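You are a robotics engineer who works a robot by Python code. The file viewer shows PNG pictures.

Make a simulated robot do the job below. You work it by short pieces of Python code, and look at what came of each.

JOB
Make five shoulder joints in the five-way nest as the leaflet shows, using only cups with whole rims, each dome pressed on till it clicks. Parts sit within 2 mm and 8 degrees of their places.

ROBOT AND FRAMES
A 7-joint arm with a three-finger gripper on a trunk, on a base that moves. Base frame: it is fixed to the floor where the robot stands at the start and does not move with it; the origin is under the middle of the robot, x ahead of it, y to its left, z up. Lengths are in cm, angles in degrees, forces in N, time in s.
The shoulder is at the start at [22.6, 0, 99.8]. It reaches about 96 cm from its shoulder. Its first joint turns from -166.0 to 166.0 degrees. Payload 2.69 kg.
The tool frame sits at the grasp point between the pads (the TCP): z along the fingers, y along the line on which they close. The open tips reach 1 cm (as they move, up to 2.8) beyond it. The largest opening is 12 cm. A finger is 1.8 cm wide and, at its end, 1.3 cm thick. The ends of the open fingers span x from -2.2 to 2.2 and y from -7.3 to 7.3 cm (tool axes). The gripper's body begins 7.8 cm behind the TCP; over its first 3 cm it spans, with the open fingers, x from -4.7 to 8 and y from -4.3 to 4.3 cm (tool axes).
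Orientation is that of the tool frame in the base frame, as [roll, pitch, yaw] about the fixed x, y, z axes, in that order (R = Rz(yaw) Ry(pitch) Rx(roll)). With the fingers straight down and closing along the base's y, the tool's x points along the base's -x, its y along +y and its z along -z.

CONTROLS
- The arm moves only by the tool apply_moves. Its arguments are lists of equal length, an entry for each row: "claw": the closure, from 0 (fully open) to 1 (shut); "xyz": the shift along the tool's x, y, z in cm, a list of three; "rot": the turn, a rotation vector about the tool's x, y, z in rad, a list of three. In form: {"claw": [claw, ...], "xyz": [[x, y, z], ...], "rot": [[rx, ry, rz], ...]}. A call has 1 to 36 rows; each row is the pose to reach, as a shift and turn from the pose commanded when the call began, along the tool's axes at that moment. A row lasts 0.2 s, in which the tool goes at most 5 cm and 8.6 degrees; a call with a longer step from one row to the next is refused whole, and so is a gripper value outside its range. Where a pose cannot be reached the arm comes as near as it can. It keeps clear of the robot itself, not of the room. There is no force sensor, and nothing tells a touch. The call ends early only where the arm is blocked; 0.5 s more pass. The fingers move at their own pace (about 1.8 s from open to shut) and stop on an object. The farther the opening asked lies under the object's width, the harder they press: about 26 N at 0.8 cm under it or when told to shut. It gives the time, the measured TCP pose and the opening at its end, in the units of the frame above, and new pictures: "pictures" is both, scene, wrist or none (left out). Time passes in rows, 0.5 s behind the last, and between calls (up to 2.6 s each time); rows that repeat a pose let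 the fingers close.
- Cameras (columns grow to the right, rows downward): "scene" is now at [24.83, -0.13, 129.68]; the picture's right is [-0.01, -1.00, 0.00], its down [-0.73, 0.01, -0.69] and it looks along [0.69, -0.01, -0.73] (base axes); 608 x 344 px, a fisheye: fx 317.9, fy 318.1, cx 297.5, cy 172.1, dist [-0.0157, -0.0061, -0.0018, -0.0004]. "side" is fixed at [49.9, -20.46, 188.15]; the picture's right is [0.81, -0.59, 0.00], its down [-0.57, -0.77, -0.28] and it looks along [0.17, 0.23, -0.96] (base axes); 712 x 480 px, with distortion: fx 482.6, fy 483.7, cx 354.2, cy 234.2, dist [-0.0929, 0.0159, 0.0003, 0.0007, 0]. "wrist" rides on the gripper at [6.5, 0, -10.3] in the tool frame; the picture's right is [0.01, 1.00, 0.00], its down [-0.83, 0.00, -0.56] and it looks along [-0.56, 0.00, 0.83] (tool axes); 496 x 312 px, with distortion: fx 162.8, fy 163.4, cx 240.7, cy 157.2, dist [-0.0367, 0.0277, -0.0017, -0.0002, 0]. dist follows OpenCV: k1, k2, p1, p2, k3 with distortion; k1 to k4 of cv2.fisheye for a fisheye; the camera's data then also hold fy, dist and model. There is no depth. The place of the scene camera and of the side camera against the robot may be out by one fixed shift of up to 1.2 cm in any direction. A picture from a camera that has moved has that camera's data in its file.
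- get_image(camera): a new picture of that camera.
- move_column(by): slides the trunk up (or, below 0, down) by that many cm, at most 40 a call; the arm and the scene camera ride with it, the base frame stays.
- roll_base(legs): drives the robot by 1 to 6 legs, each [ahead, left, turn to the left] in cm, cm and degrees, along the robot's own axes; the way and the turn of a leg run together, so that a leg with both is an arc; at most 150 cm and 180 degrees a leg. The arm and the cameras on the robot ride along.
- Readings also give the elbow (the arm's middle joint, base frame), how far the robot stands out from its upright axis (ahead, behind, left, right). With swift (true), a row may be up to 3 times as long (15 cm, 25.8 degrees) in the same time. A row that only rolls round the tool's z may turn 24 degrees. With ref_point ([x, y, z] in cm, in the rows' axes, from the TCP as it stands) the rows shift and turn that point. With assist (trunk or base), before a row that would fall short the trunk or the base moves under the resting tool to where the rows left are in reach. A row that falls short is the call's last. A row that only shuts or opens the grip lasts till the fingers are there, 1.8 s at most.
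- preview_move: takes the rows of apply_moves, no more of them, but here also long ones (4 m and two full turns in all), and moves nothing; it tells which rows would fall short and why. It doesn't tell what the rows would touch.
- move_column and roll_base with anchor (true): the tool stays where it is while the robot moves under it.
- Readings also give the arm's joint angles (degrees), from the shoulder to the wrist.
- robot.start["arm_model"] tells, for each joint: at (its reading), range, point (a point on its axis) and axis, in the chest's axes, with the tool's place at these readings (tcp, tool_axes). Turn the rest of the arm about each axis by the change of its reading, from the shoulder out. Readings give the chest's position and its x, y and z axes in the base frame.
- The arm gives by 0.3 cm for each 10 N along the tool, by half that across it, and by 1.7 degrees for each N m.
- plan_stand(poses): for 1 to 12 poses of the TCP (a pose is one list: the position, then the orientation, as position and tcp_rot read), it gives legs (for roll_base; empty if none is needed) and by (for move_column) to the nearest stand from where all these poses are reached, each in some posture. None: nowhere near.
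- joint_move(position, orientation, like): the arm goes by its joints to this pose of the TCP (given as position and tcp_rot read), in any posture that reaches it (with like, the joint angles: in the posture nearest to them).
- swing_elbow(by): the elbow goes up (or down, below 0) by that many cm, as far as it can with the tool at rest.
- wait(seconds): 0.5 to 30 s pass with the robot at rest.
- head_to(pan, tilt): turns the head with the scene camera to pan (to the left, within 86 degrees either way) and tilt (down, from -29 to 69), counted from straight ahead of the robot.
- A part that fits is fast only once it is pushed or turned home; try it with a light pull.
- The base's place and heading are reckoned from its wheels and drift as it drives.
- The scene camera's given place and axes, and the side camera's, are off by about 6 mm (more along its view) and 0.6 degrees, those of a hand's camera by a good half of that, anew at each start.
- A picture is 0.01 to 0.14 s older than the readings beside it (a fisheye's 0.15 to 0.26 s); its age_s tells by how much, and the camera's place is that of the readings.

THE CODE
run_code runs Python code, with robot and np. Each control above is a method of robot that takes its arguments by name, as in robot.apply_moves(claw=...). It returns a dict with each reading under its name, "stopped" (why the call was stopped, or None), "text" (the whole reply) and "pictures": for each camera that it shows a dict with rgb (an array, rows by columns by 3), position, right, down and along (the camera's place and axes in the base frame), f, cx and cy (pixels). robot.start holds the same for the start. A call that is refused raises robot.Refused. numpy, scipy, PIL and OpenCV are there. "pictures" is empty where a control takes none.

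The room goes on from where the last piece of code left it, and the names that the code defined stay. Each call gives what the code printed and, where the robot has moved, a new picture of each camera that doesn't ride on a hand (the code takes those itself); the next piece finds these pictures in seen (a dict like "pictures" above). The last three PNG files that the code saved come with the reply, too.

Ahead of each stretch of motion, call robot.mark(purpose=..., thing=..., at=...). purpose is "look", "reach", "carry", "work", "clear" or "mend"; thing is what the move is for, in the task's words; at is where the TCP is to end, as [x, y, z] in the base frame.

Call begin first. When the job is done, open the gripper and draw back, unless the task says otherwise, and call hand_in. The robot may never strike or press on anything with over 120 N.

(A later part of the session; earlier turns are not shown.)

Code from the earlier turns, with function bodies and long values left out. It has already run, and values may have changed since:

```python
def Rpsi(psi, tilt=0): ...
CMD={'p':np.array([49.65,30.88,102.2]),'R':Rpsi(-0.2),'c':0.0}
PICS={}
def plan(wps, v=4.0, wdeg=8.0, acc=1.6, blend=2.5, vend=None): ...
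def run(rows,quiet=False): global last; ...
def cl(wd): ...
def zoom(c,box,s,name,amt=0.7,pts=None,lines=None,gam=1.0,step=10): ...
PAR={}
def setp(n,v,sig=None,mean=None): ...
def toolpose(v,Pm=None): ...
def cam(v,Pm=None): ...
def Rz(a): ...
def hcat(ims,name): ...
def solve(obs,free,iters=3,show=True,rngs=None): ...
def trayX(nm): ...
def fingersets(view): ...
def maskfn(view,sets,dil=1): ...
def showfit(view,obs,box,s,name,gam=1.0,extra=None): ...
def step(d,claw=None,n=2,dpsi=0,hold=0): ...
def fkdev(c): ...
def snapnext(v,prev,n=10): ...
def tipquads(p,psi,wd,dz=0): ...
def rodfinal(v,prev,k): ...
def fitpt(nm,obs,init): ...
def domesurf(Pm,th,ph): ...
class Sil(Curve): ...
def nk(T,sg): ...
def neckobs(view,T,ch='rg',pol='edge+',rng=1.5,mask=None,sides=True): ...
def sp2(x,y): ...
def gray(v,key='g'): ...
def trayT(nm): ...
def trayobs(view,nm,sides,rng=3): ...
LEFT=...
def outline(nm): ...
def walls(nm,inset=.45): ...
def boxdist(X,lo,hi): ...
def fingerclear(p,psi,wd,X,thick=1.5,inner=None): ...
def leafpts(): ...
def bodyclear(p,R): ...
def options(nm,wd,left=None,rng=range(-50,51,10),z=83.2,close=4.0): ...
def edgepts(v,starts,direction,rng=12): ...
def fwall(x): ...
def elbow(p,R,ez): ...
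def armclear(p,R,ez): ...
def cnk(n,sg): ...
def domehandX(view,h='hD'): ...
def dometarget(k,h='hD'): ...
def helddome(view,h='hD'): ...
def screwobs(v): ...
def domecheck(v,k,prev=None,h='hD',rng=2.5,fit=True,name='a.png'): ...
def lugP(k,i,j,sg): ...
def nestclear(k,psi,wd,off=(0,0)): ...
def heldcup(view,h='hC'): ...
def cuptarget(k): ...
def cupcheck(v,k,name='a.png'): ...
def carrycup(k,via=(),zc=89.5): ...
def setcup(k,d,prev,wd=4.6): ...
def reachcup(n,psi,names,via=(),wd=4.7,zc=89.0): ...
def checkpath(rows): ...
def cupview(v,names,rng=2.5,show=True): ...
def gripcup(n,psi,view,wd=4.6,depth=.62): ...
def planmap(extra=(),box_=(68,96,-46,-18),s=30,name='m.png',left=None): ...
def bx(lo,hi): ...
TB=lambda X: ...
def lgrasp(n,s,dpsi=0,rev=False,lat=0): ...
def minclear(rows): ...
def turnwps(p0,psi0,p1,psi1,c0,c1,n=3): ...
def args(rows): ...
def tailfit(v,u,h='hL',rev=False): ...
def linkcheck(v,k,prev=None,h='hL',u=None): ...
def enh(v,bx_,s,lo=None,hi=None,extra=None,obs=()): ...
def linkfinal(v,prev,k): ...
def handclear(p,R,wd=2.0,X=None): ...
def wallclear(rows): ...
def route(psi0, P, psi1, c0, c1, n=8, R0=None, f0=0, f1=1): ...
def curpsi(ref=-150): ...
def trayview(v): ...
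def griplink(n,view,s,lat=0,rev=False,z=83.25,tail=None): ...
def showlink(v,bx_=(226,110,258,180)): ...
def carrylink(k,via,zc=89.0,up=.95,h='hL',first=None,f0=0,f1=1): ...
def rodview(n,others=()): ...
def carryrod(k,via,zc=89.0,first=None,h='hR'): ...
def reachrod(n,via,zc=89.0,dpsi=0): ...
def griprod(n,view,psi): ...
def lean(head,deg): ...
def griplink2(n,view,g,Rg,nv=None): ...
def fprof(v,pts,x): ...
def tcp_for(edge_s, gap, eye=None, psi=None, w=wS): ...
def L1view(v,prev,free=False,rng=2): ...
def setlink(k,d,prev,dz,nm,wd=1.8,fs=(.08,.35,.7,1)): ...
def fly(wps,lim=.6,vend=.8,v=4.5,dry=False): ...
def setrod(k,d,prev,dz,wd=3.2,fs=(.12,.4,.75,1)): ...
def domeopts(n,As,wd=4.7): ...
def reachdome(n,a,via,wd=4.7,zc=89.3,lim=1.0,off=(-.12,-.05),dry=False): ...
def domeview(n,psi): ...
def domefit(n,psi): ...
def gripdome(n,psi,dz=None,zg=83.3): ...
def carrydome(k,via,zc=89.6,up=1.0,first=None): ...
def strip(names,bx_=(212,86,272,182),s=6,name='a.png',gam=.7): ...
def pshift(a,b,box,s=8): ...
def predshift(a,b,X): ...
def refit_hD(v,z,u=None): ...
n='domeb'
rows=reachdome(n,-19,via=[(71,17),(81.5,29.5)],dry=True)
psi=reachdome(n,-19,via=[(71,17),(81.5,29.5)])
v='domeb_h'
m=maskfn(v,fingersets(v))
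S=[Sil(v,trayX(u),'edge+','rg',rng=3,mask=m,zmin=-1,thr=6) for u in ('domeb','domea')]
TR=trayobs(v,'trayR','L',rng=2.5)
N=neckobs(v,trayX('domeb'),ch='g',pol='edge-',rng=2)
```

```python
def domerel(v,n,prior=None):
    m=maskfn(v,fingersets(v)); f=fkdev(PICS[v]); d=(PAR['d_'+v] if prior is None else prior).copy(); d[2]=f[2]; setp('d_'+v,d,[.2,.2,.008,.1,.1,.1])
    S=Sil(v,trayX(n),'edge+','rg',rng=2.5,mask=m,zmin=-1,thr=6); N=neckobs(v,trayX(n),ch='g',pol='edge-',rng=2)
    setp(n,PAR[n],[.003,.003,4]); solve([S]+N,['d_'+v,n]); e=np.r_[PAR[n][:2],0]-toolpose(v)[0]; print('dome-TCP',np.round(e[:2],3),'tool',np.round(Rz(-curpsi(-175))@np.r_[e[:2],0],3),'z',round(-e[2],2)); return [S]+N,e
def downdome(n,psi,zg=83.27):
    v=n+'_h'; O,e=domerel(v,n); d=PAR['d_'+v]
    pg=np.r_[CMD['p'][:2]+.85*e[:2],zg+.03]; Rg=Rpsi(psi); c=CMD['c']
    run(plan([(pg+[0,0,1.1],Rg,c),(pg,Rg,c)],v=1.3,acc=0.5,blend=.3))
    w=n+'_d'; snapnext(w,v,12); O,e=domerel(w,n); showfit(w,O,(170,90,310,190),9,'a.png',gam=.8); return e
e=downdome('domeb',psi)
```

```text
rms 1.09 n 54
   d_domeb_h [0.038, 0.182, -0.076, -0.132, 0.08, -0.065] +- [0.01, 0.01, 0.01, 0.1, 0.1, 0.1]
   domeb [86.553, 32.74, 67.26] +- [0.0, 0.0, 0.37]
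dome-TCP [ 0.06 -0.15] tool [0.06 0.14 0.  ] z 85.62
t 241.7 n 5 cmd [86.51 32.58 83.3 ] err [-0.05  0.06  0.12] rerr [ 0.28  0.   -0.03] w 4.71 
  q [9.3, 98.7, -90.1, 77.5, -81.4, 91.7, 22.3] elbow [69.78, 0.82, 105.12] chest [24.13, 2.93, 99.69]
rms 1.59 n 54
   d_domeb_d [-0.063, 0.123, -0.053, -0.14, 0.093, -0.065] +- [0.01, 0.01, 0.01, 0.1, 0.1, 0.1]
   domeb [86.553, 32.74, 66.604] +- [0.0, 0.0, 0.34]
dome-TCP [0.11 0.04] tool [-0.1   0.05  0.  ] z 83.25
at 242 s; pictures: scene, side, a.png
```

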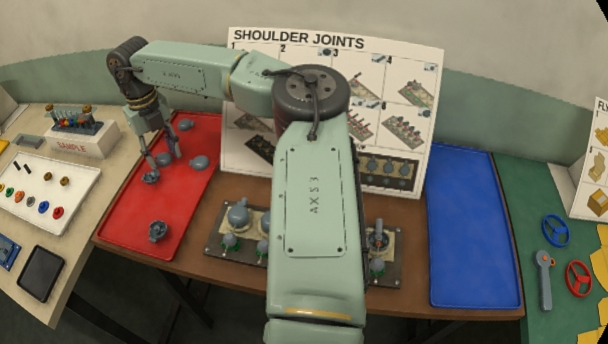

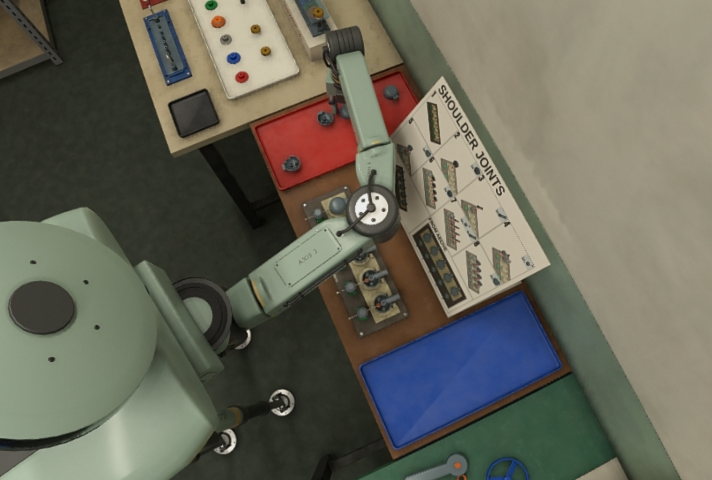

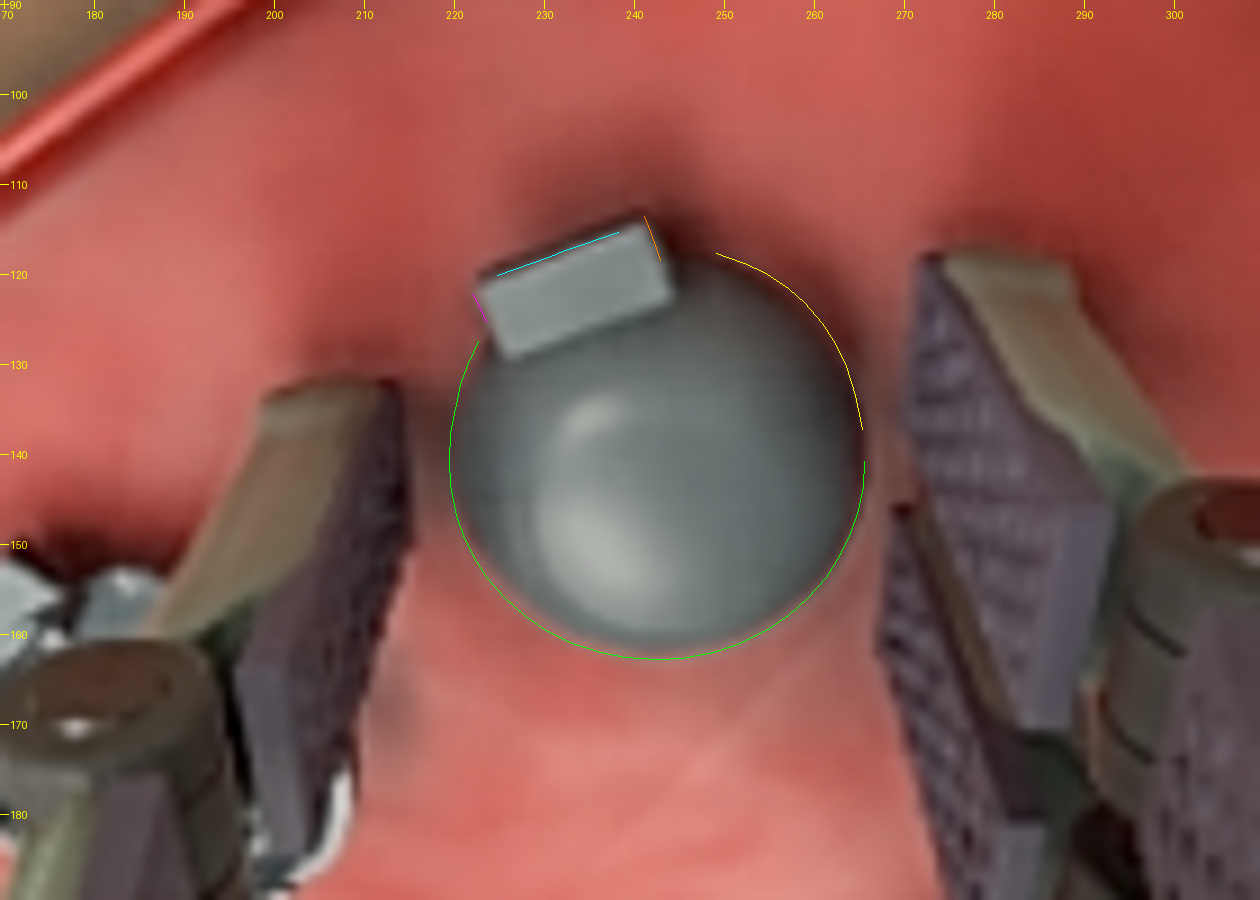

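```python
strip(['Dc_d','domed_d','domeb_d'],(208,105,278,172),s=9,name='a.png',gam=.8)
for w,n_ in [('Dc_d',None),('domed_d',None),('domeb_d',None)]:
    im=np.asarray(PICS[w]['rgb'],float); rg=(im[...,0]-im[...,1])/(im[...,0]+im[...,1]+1)
    from scipy.ndimage import map_coordinates as mc
    c0=np.array([242.,140.]); P=[]
    for a in np.radians(np.arange(-50,200,4)):
        rr=np.arange(14,27,.1); val=mc(rg,[c0[1]+rr*np.sin(a),c0[0]+rr*np.cos(a)],order=1); lo=val[:20].mean(); hi=val.max(); i=np.argmax(val>(lo+hi)/2); P.append(c0+rr[i]*np.array([np.cos(a),np.sin(a)]))
    P=np.array(P); A=np.c_[2*P,np.ones(len(P))]; s=np.linalg.lstsq(A,(P**2).sum(1),rcond=None)[0]; print(w,s[:2],np.sqrt(s[2]+s[0]**2+s[1]**2),PICS[w]['cmd_p'][2]+fkdev(PICS[w])[2])
```

```text
Dc_d [241.15 141.46] 22.00604573026485 83.2069351031875
domed_d [240.93 143.54] 21.054807465247805 83.25398341380276
domeb_d [242.2  140.72] 21.76209732966158 83.230657595717
at 242 s; pictures: a.png
```

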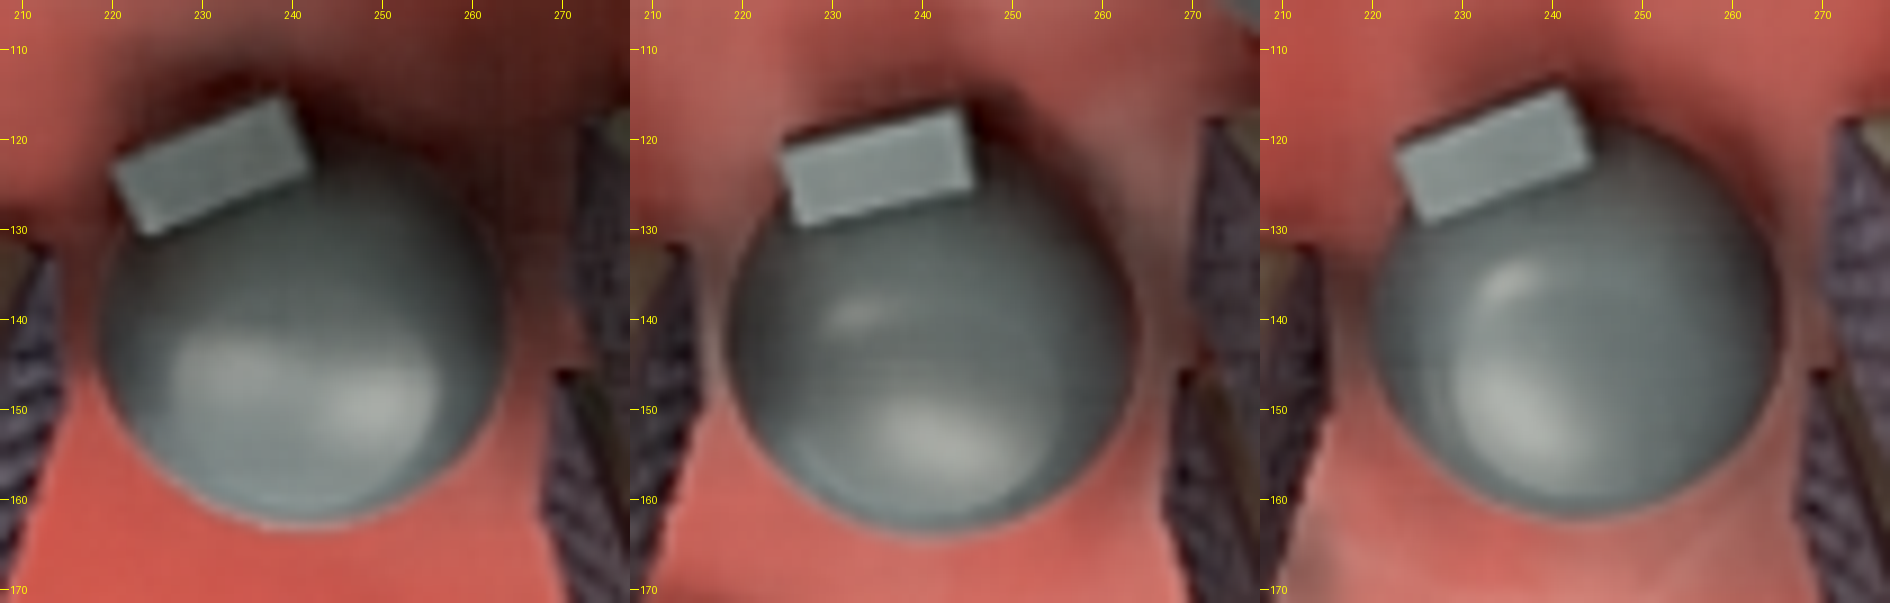

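```python
def closedome(n,psi):
    w=n+'_d'; run([(CMD['p'].copy(),CMD['R'].copy(),cl(3.2))]); u=n+'_g'; snapnext(u,w,16); LEFT.discard(n)
    z=80.32-(PICS[u]['cmd_p'][2]+fkdev(PICS[u])[2])+.02
    setp('hD',[0,.025,z,0,0,(PAR[n][2]-psi)%360],[.15,.05,.005,.1,.1,3])
    T=domehandX(u); O=[Sil(u,T,'edge+','rg',rng=2,mask=maskfn(u,fingersets(u),0),zmin=-1,thr=6)]+neckobs(u,T,ch='g',pol='edge-',rng=2); solve(O,['hD'])
    hcat([showfit(u,O,(210,105,275,170),12,None,gam=.7),zoom(PICS[u],(210,105,275,170),12,None,gam=.7)],'a.png')
closedome('domeb',psi)
hb=PAR['hD'].copy()
# same fit on the last dome, for the bias of the method
u='domed_g'; setp('hD',[0,.025,-2.89,0,0,193.9],[.15,.05,.005,.1,.1,3]); T=domehandX(u); O=[Sil(u,T,'edge+','rg',rng=2,mask=maskfn(u,fingersets(u),0),zmin=-1,thr=6)]+neckobs(u,T,ch='g',pol='edge-',rng=2); solve(O,['hD'])
setp('hD',hb,[.1,.03,.04,1,1,3])
strip(['Dc_g','domed_g','domeb_g'],(208,105,278,172),s=9,name='b.png',gam=.8)
```

```text
t 242.9 n 1 cmd [86.51 32.58 83.3 ] err [-0.05  0.05  0.12] rerr [ 0.28  0.   -0.03] w 3.88 
  q [9.3, 98.7, -90.1, 77.5, -81.4, 91.7, 22.3] elbow [69.93, 0.32, 105.33] chest [24.13, 2.93, 99.69]
rms 1.7 n 44
   hD [-0.134, 0.035, -2.896, -0.017, -0.043, 201.992] +- [0.01, 0.01, 0.0, 0.1, 0.1, 0.35]
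rms 1.13 n 35
   hD [0.024, 0.082, -2.892, -0.002, -0.048, 195.223] +- [0.01, 0.01, 0.0, 0.1, 0.1, 0.38]
at 243 s; pictures: scene, side, a.png, b.png
```

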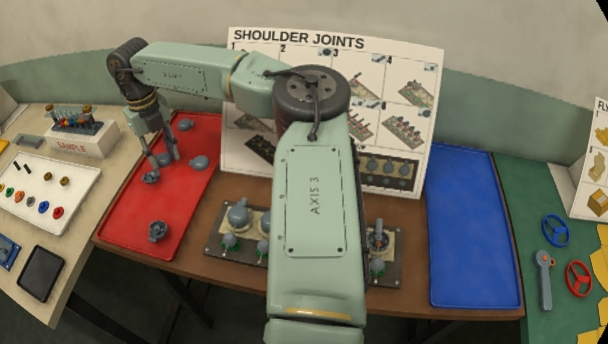

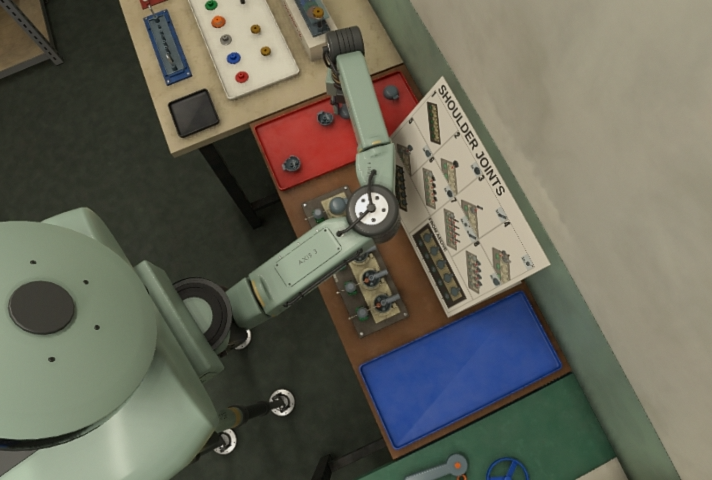

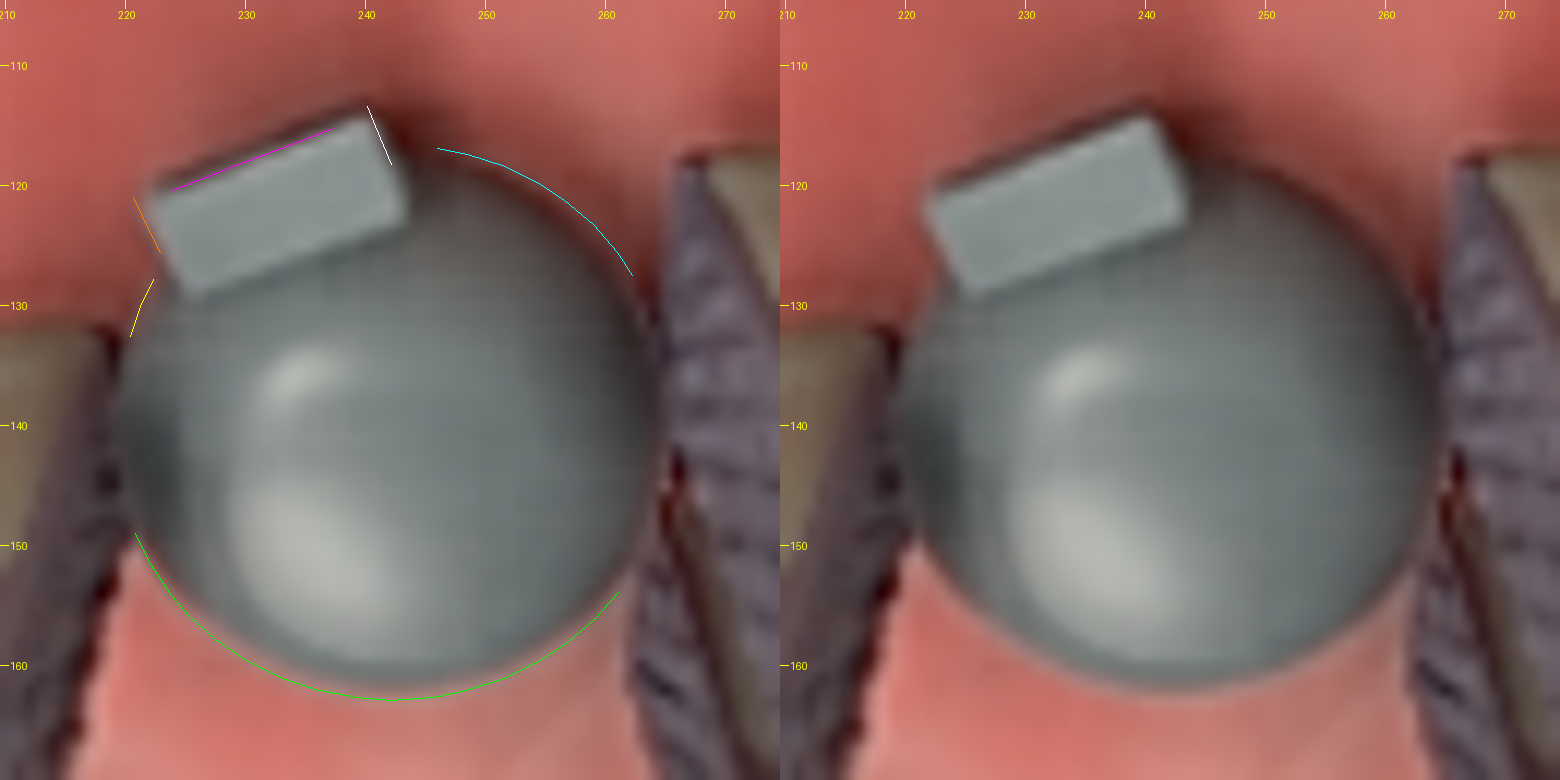

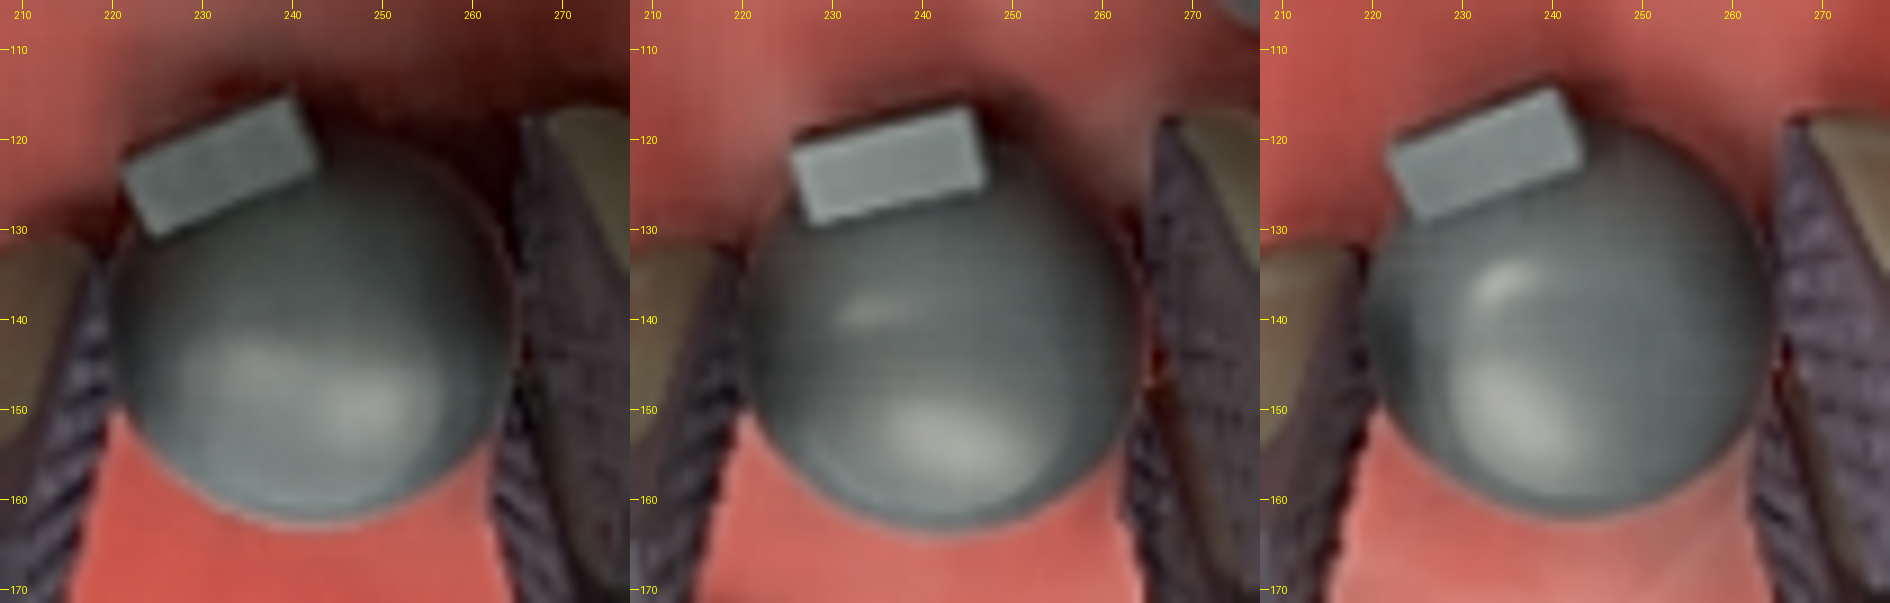

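```python
setp('hD',[-.11,.025,-2.90,0,0,201.3],[.1,.03,.04,1,1,3])
d,dyaw,ON=carrydome(2,via=[(81,28),(71,11)])
```

```text
[66.77  0.79 86.81] -215.33988482059453
{'body': 9.8, 'back': 11.2, 'cam': 8.1, 'fing': 5.7, 'wrist': 12.7, 'drum': 14.1, 'arm': 11.7, 'bw': 15.1}
16 every row is in reach
t 246.4 n 16 cmd [66.75  0.87 86.81] err [-0.02  0.09 -0.04] rerr [-0.17 -0.24  0.14] w 3.88 
  q [74.0, 105.3, -76.4, 134.7, -70.0, 88.6, 97.3] elbow [46.85, -29.27, 109.96] chest [24.13, 2.93, 99.69]
rms 0.5 n 96
   d_M3_a [0.04, -0.08, 0.009, -0.164, -0.138, 0.156] +- [0.02, 0.01, 0.01, 0.07, 0.16, 0.04]
cup - dome (base) [-0.03  0.01 -1.01] dyaw -0.16
at 246 s; pictures: scene, side, a.png
```

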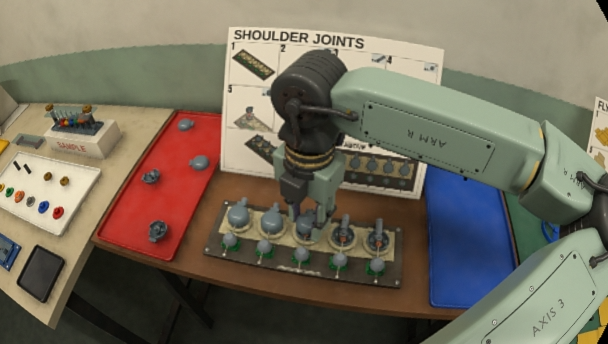

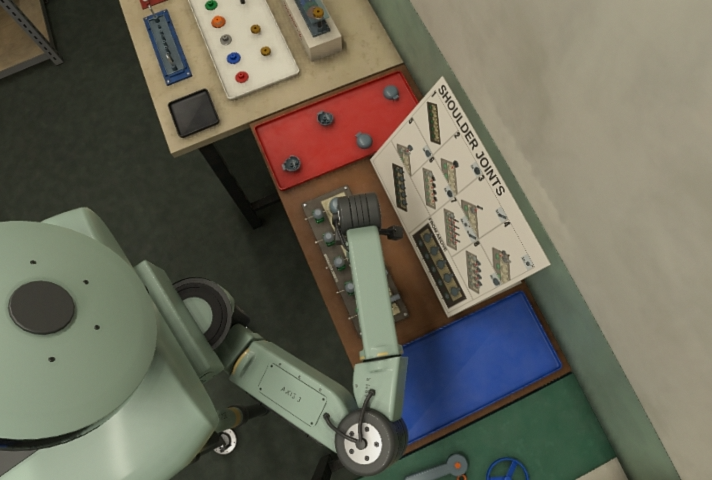

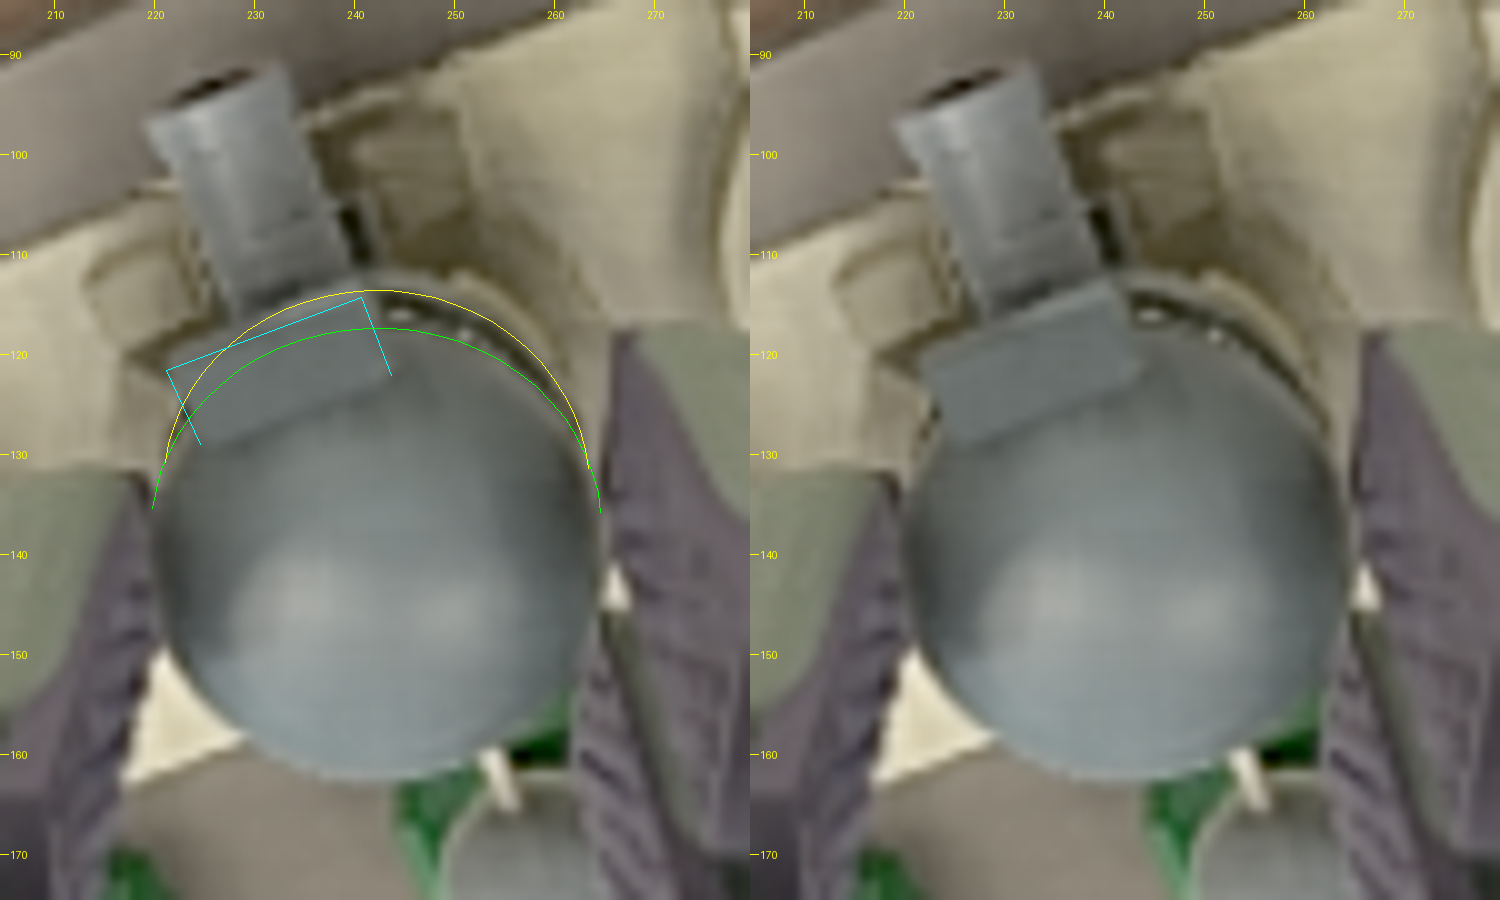

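```python
step([-.02,0.0,-.7],n=3)
d,dy,ON=domecheck('M3_b',2,'M3_a'); print(toolpose('M3_b')[0]); strip(['M1_c','M2_c','M3_a','M3_b'],s=6,name='b.png')
```

```text
t 247.3 n 3 cmd [66.73  0.87 86.11] err [-0.04  0.11  0.01] rerr [-0.09 -0.3   0.14] w 3.88 
  q [73.8, 105.0, -77.5, 135.0, -71.0, 88.0, 97.5] elbow [47.04, -29.13, 109.97] chest [24.13, 2.92, 99.69]
rms 0.61 n 96
   d_M3_b [0.071, -0.015, -0.014, -0.134, -0.198, 0.212] +- [0.01, 0.01, 0.01, 0.05, 0.1, 0.04]
cup - dome (base) [-0.04 -0.06 -0.29] dyaw -0.21
[66.8   0.85 86.1 ]
at 247 s; pictures: scene, side, a.png, b.png
```

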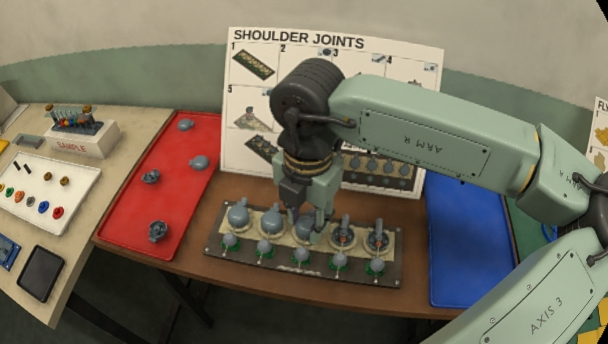

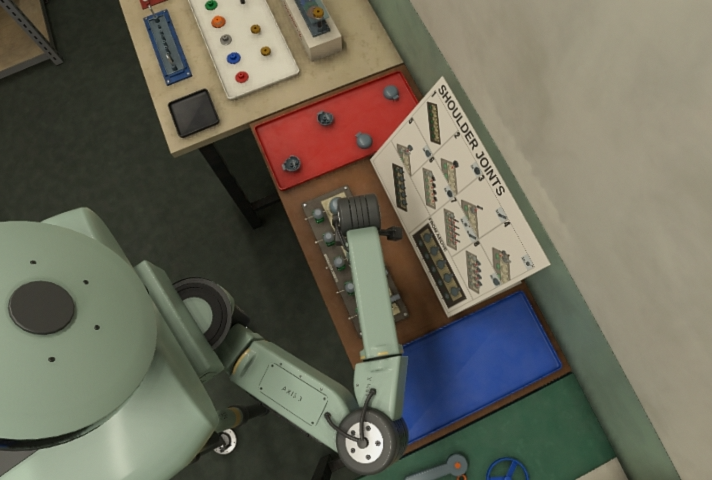

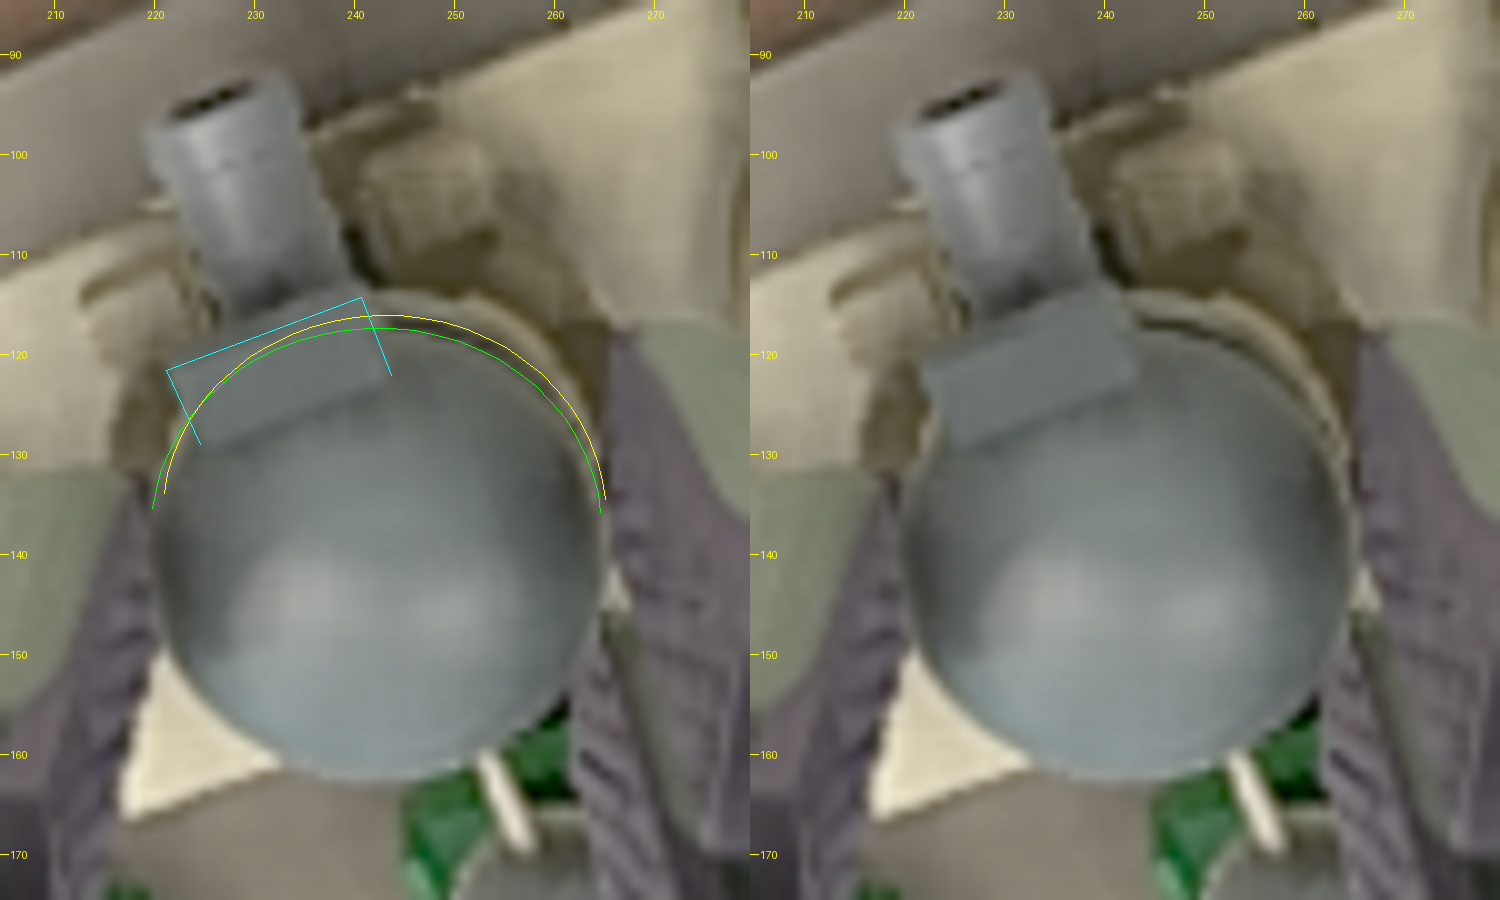

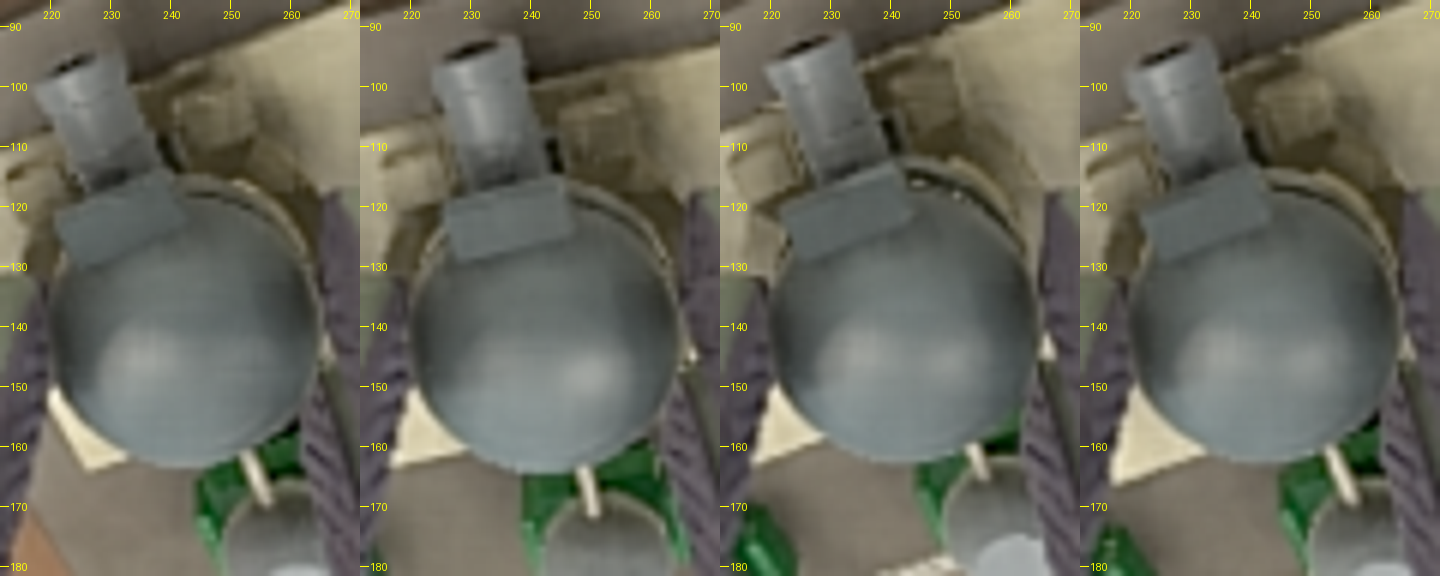

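```python
def pressdome(k,dxy,zc):
    robot.mark(purpose='work',thing='press dome onto cup %d till it clicks'%(k+1),at=[float(CMD['p'][0]),float(CMD['p'][1]),85.75])
    p=CMD['p'].copy(); p[:2]+=dxy; R=CMD['R'].copy(); c=CMD['c']; z0=p[2]
    run([(np.r_[p[:2],z0+(zc-z0)*f],R,c) for f in(.12,.35,.65,1)])
pressdome(2,[-.03,-.05],85.36)
d,dy,ON=domecheck('M3_c',2,'M3_b'); print(toolpose('M3_c')[0],fkdev(PICS['M3_c'])); strip(['M1_d','M2_e','M3_b','M3_c'],s=6,name='b.png')
```

```text
t 248.5 n 4 cmd [66.7   0.82 85.36] err [0.03 0.03 0.49] rerr [-0.07 -0.44  0.14] w 3.83 
  q [74.0, 104.7, -78.0, 135.3, -71.7, 87.6, 97.5] elbow [46.79, -29.25, 109.62] chest [24.08, 2.94, 99.71]
rms 0.5 n 92
   d_M3_c [0.095, -0.038, 0.404, -0.094, -0.343, 0.181] +- [0.01, 0.01, 0.01, 0.05, 0.1, 0.04]
cup - dome (base) [-0.04  0.01  0.05] dyaw -0.18
[66.8   0.78 85.76] [ 0.07  0.18  0.39 -0.06 -0.49  0.34]
at 248 s; pictures: scene, side, a.png, b.png
```

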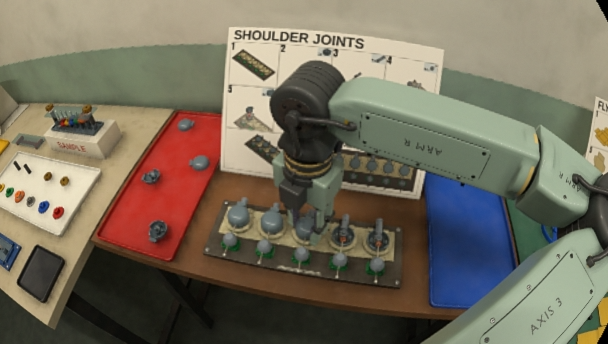

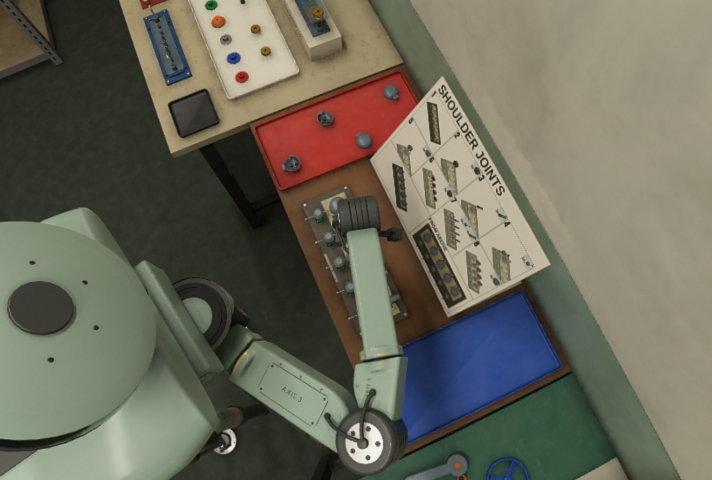

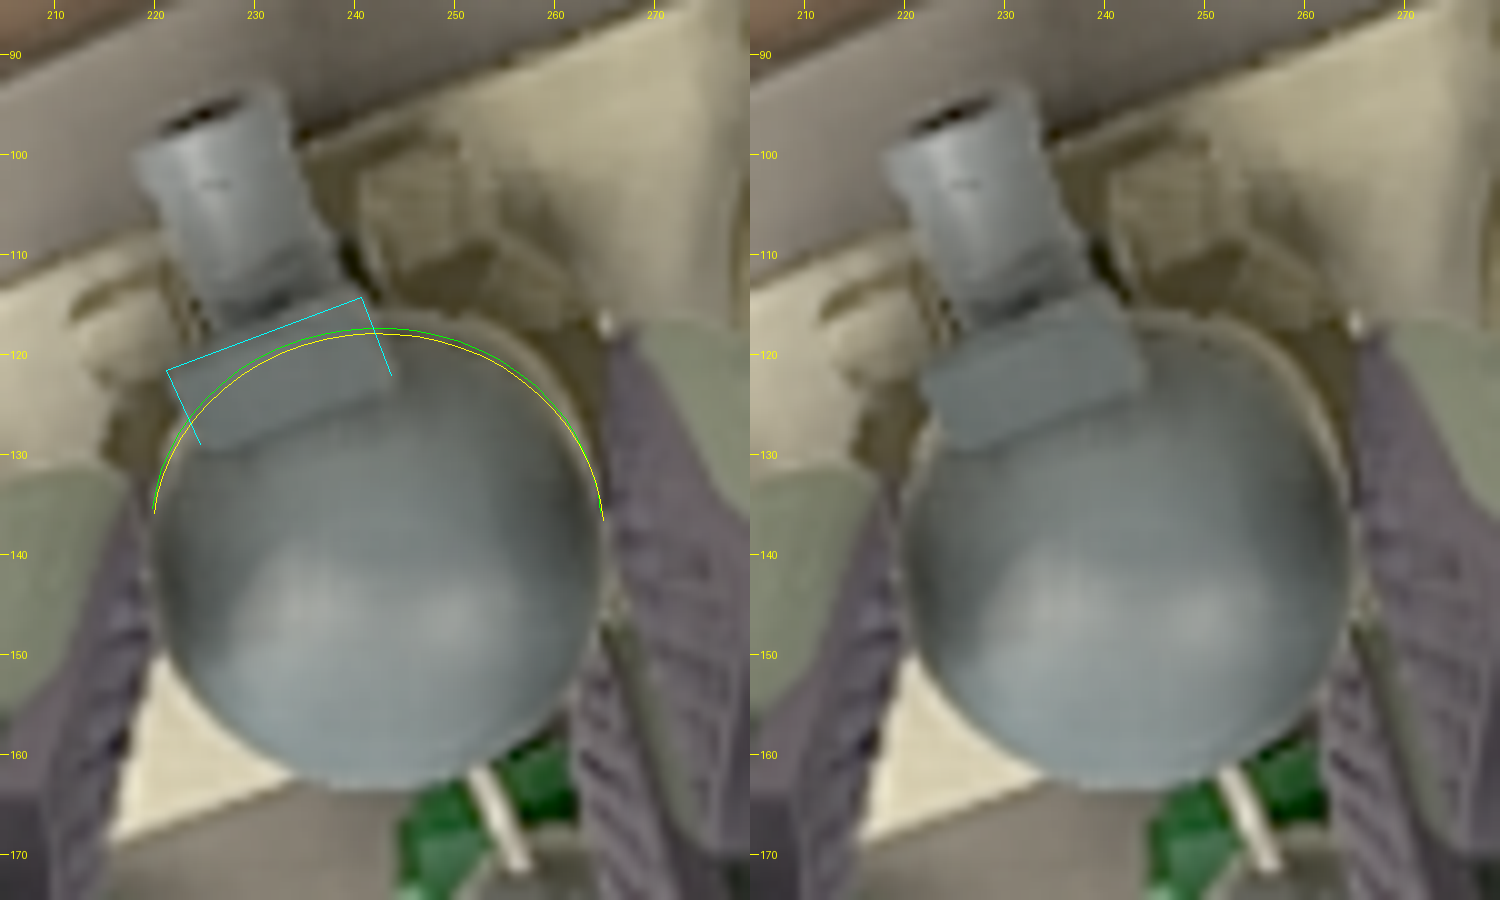

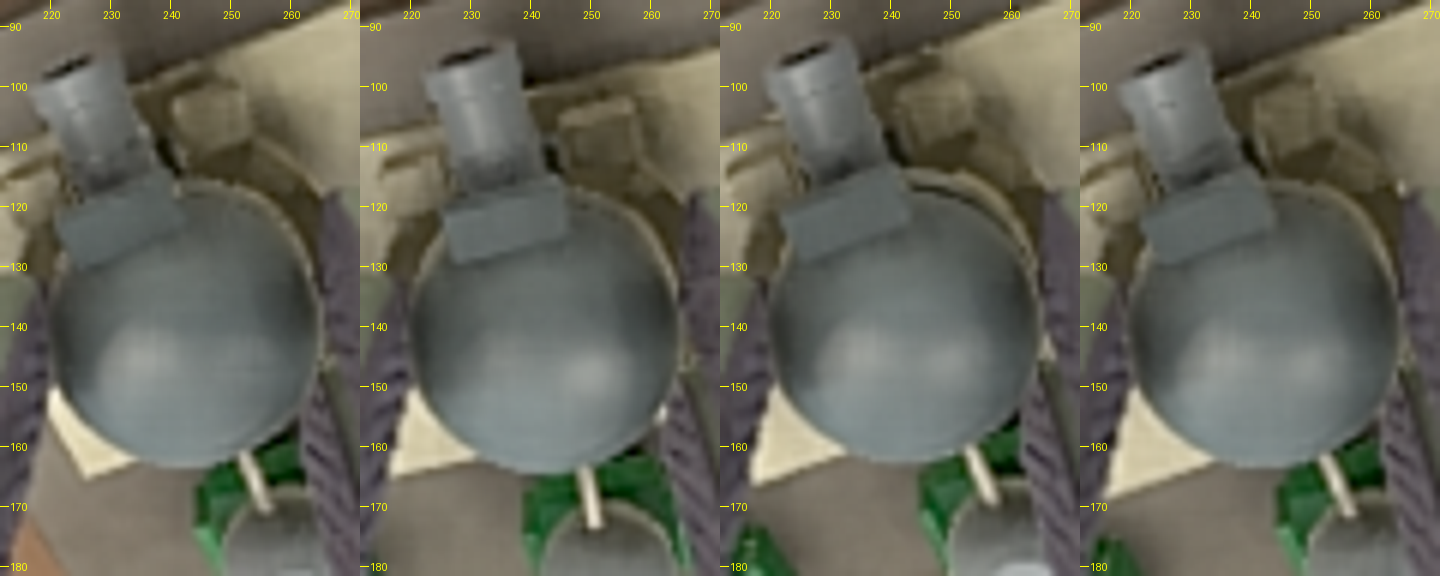

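```python
robot.mark(purpose='work',thing='light pull to try dome 3',at=[66.7,.82,86.25])
step([0,0,.9],n=2)
d,dy,ON=domecheck('M3_d',2,'M3_b'); print(toolpose('M3_d')[0]); pair=('M3_c','M3_d')
print('tail',pshift(*pair,(219,93,233,106)),'neck',pshift(*pair,(221,116,243,132)),'nest',pshift(*pair,(192,104,216,124)))
strip(['M3_b','M3_c','M3_d'],(212,86,268,136),s=11,name='b.png',gam=.55)
```

```text
t 249.3 n 2 cmd [66.7   0.82 86.26] err [-0.12 -0.04 -0.03] rerr [ 0.   -0.    0.14] w 3.83 
  q [74.0, 105.0, -77.4, 134.9, -70.6, 88.1, 97.3] elbow [46.9, -29.48, 109.9] chest [24.13, 2.92, 99.68]
rms 0.47 n 98
   d_M3_d [0.008, -0.054, -0.146, -0.041, 0.117, 0.155] +- [0.01, 0.01, 0.01, 0.05, 0.1, 0.04]
cup - dome (base) [ 0.07  0.03 -0.3 ] dyaw -0.15
[66.71  0.76 86.11]
tail [ 0.99 -0.3   0.2 ] neck [ 0.91 -0.4   0.2 ] nest [ 0.99  0.   -2.3 ]
at 249 s; pictures: scene, side, a.png, b.png
```

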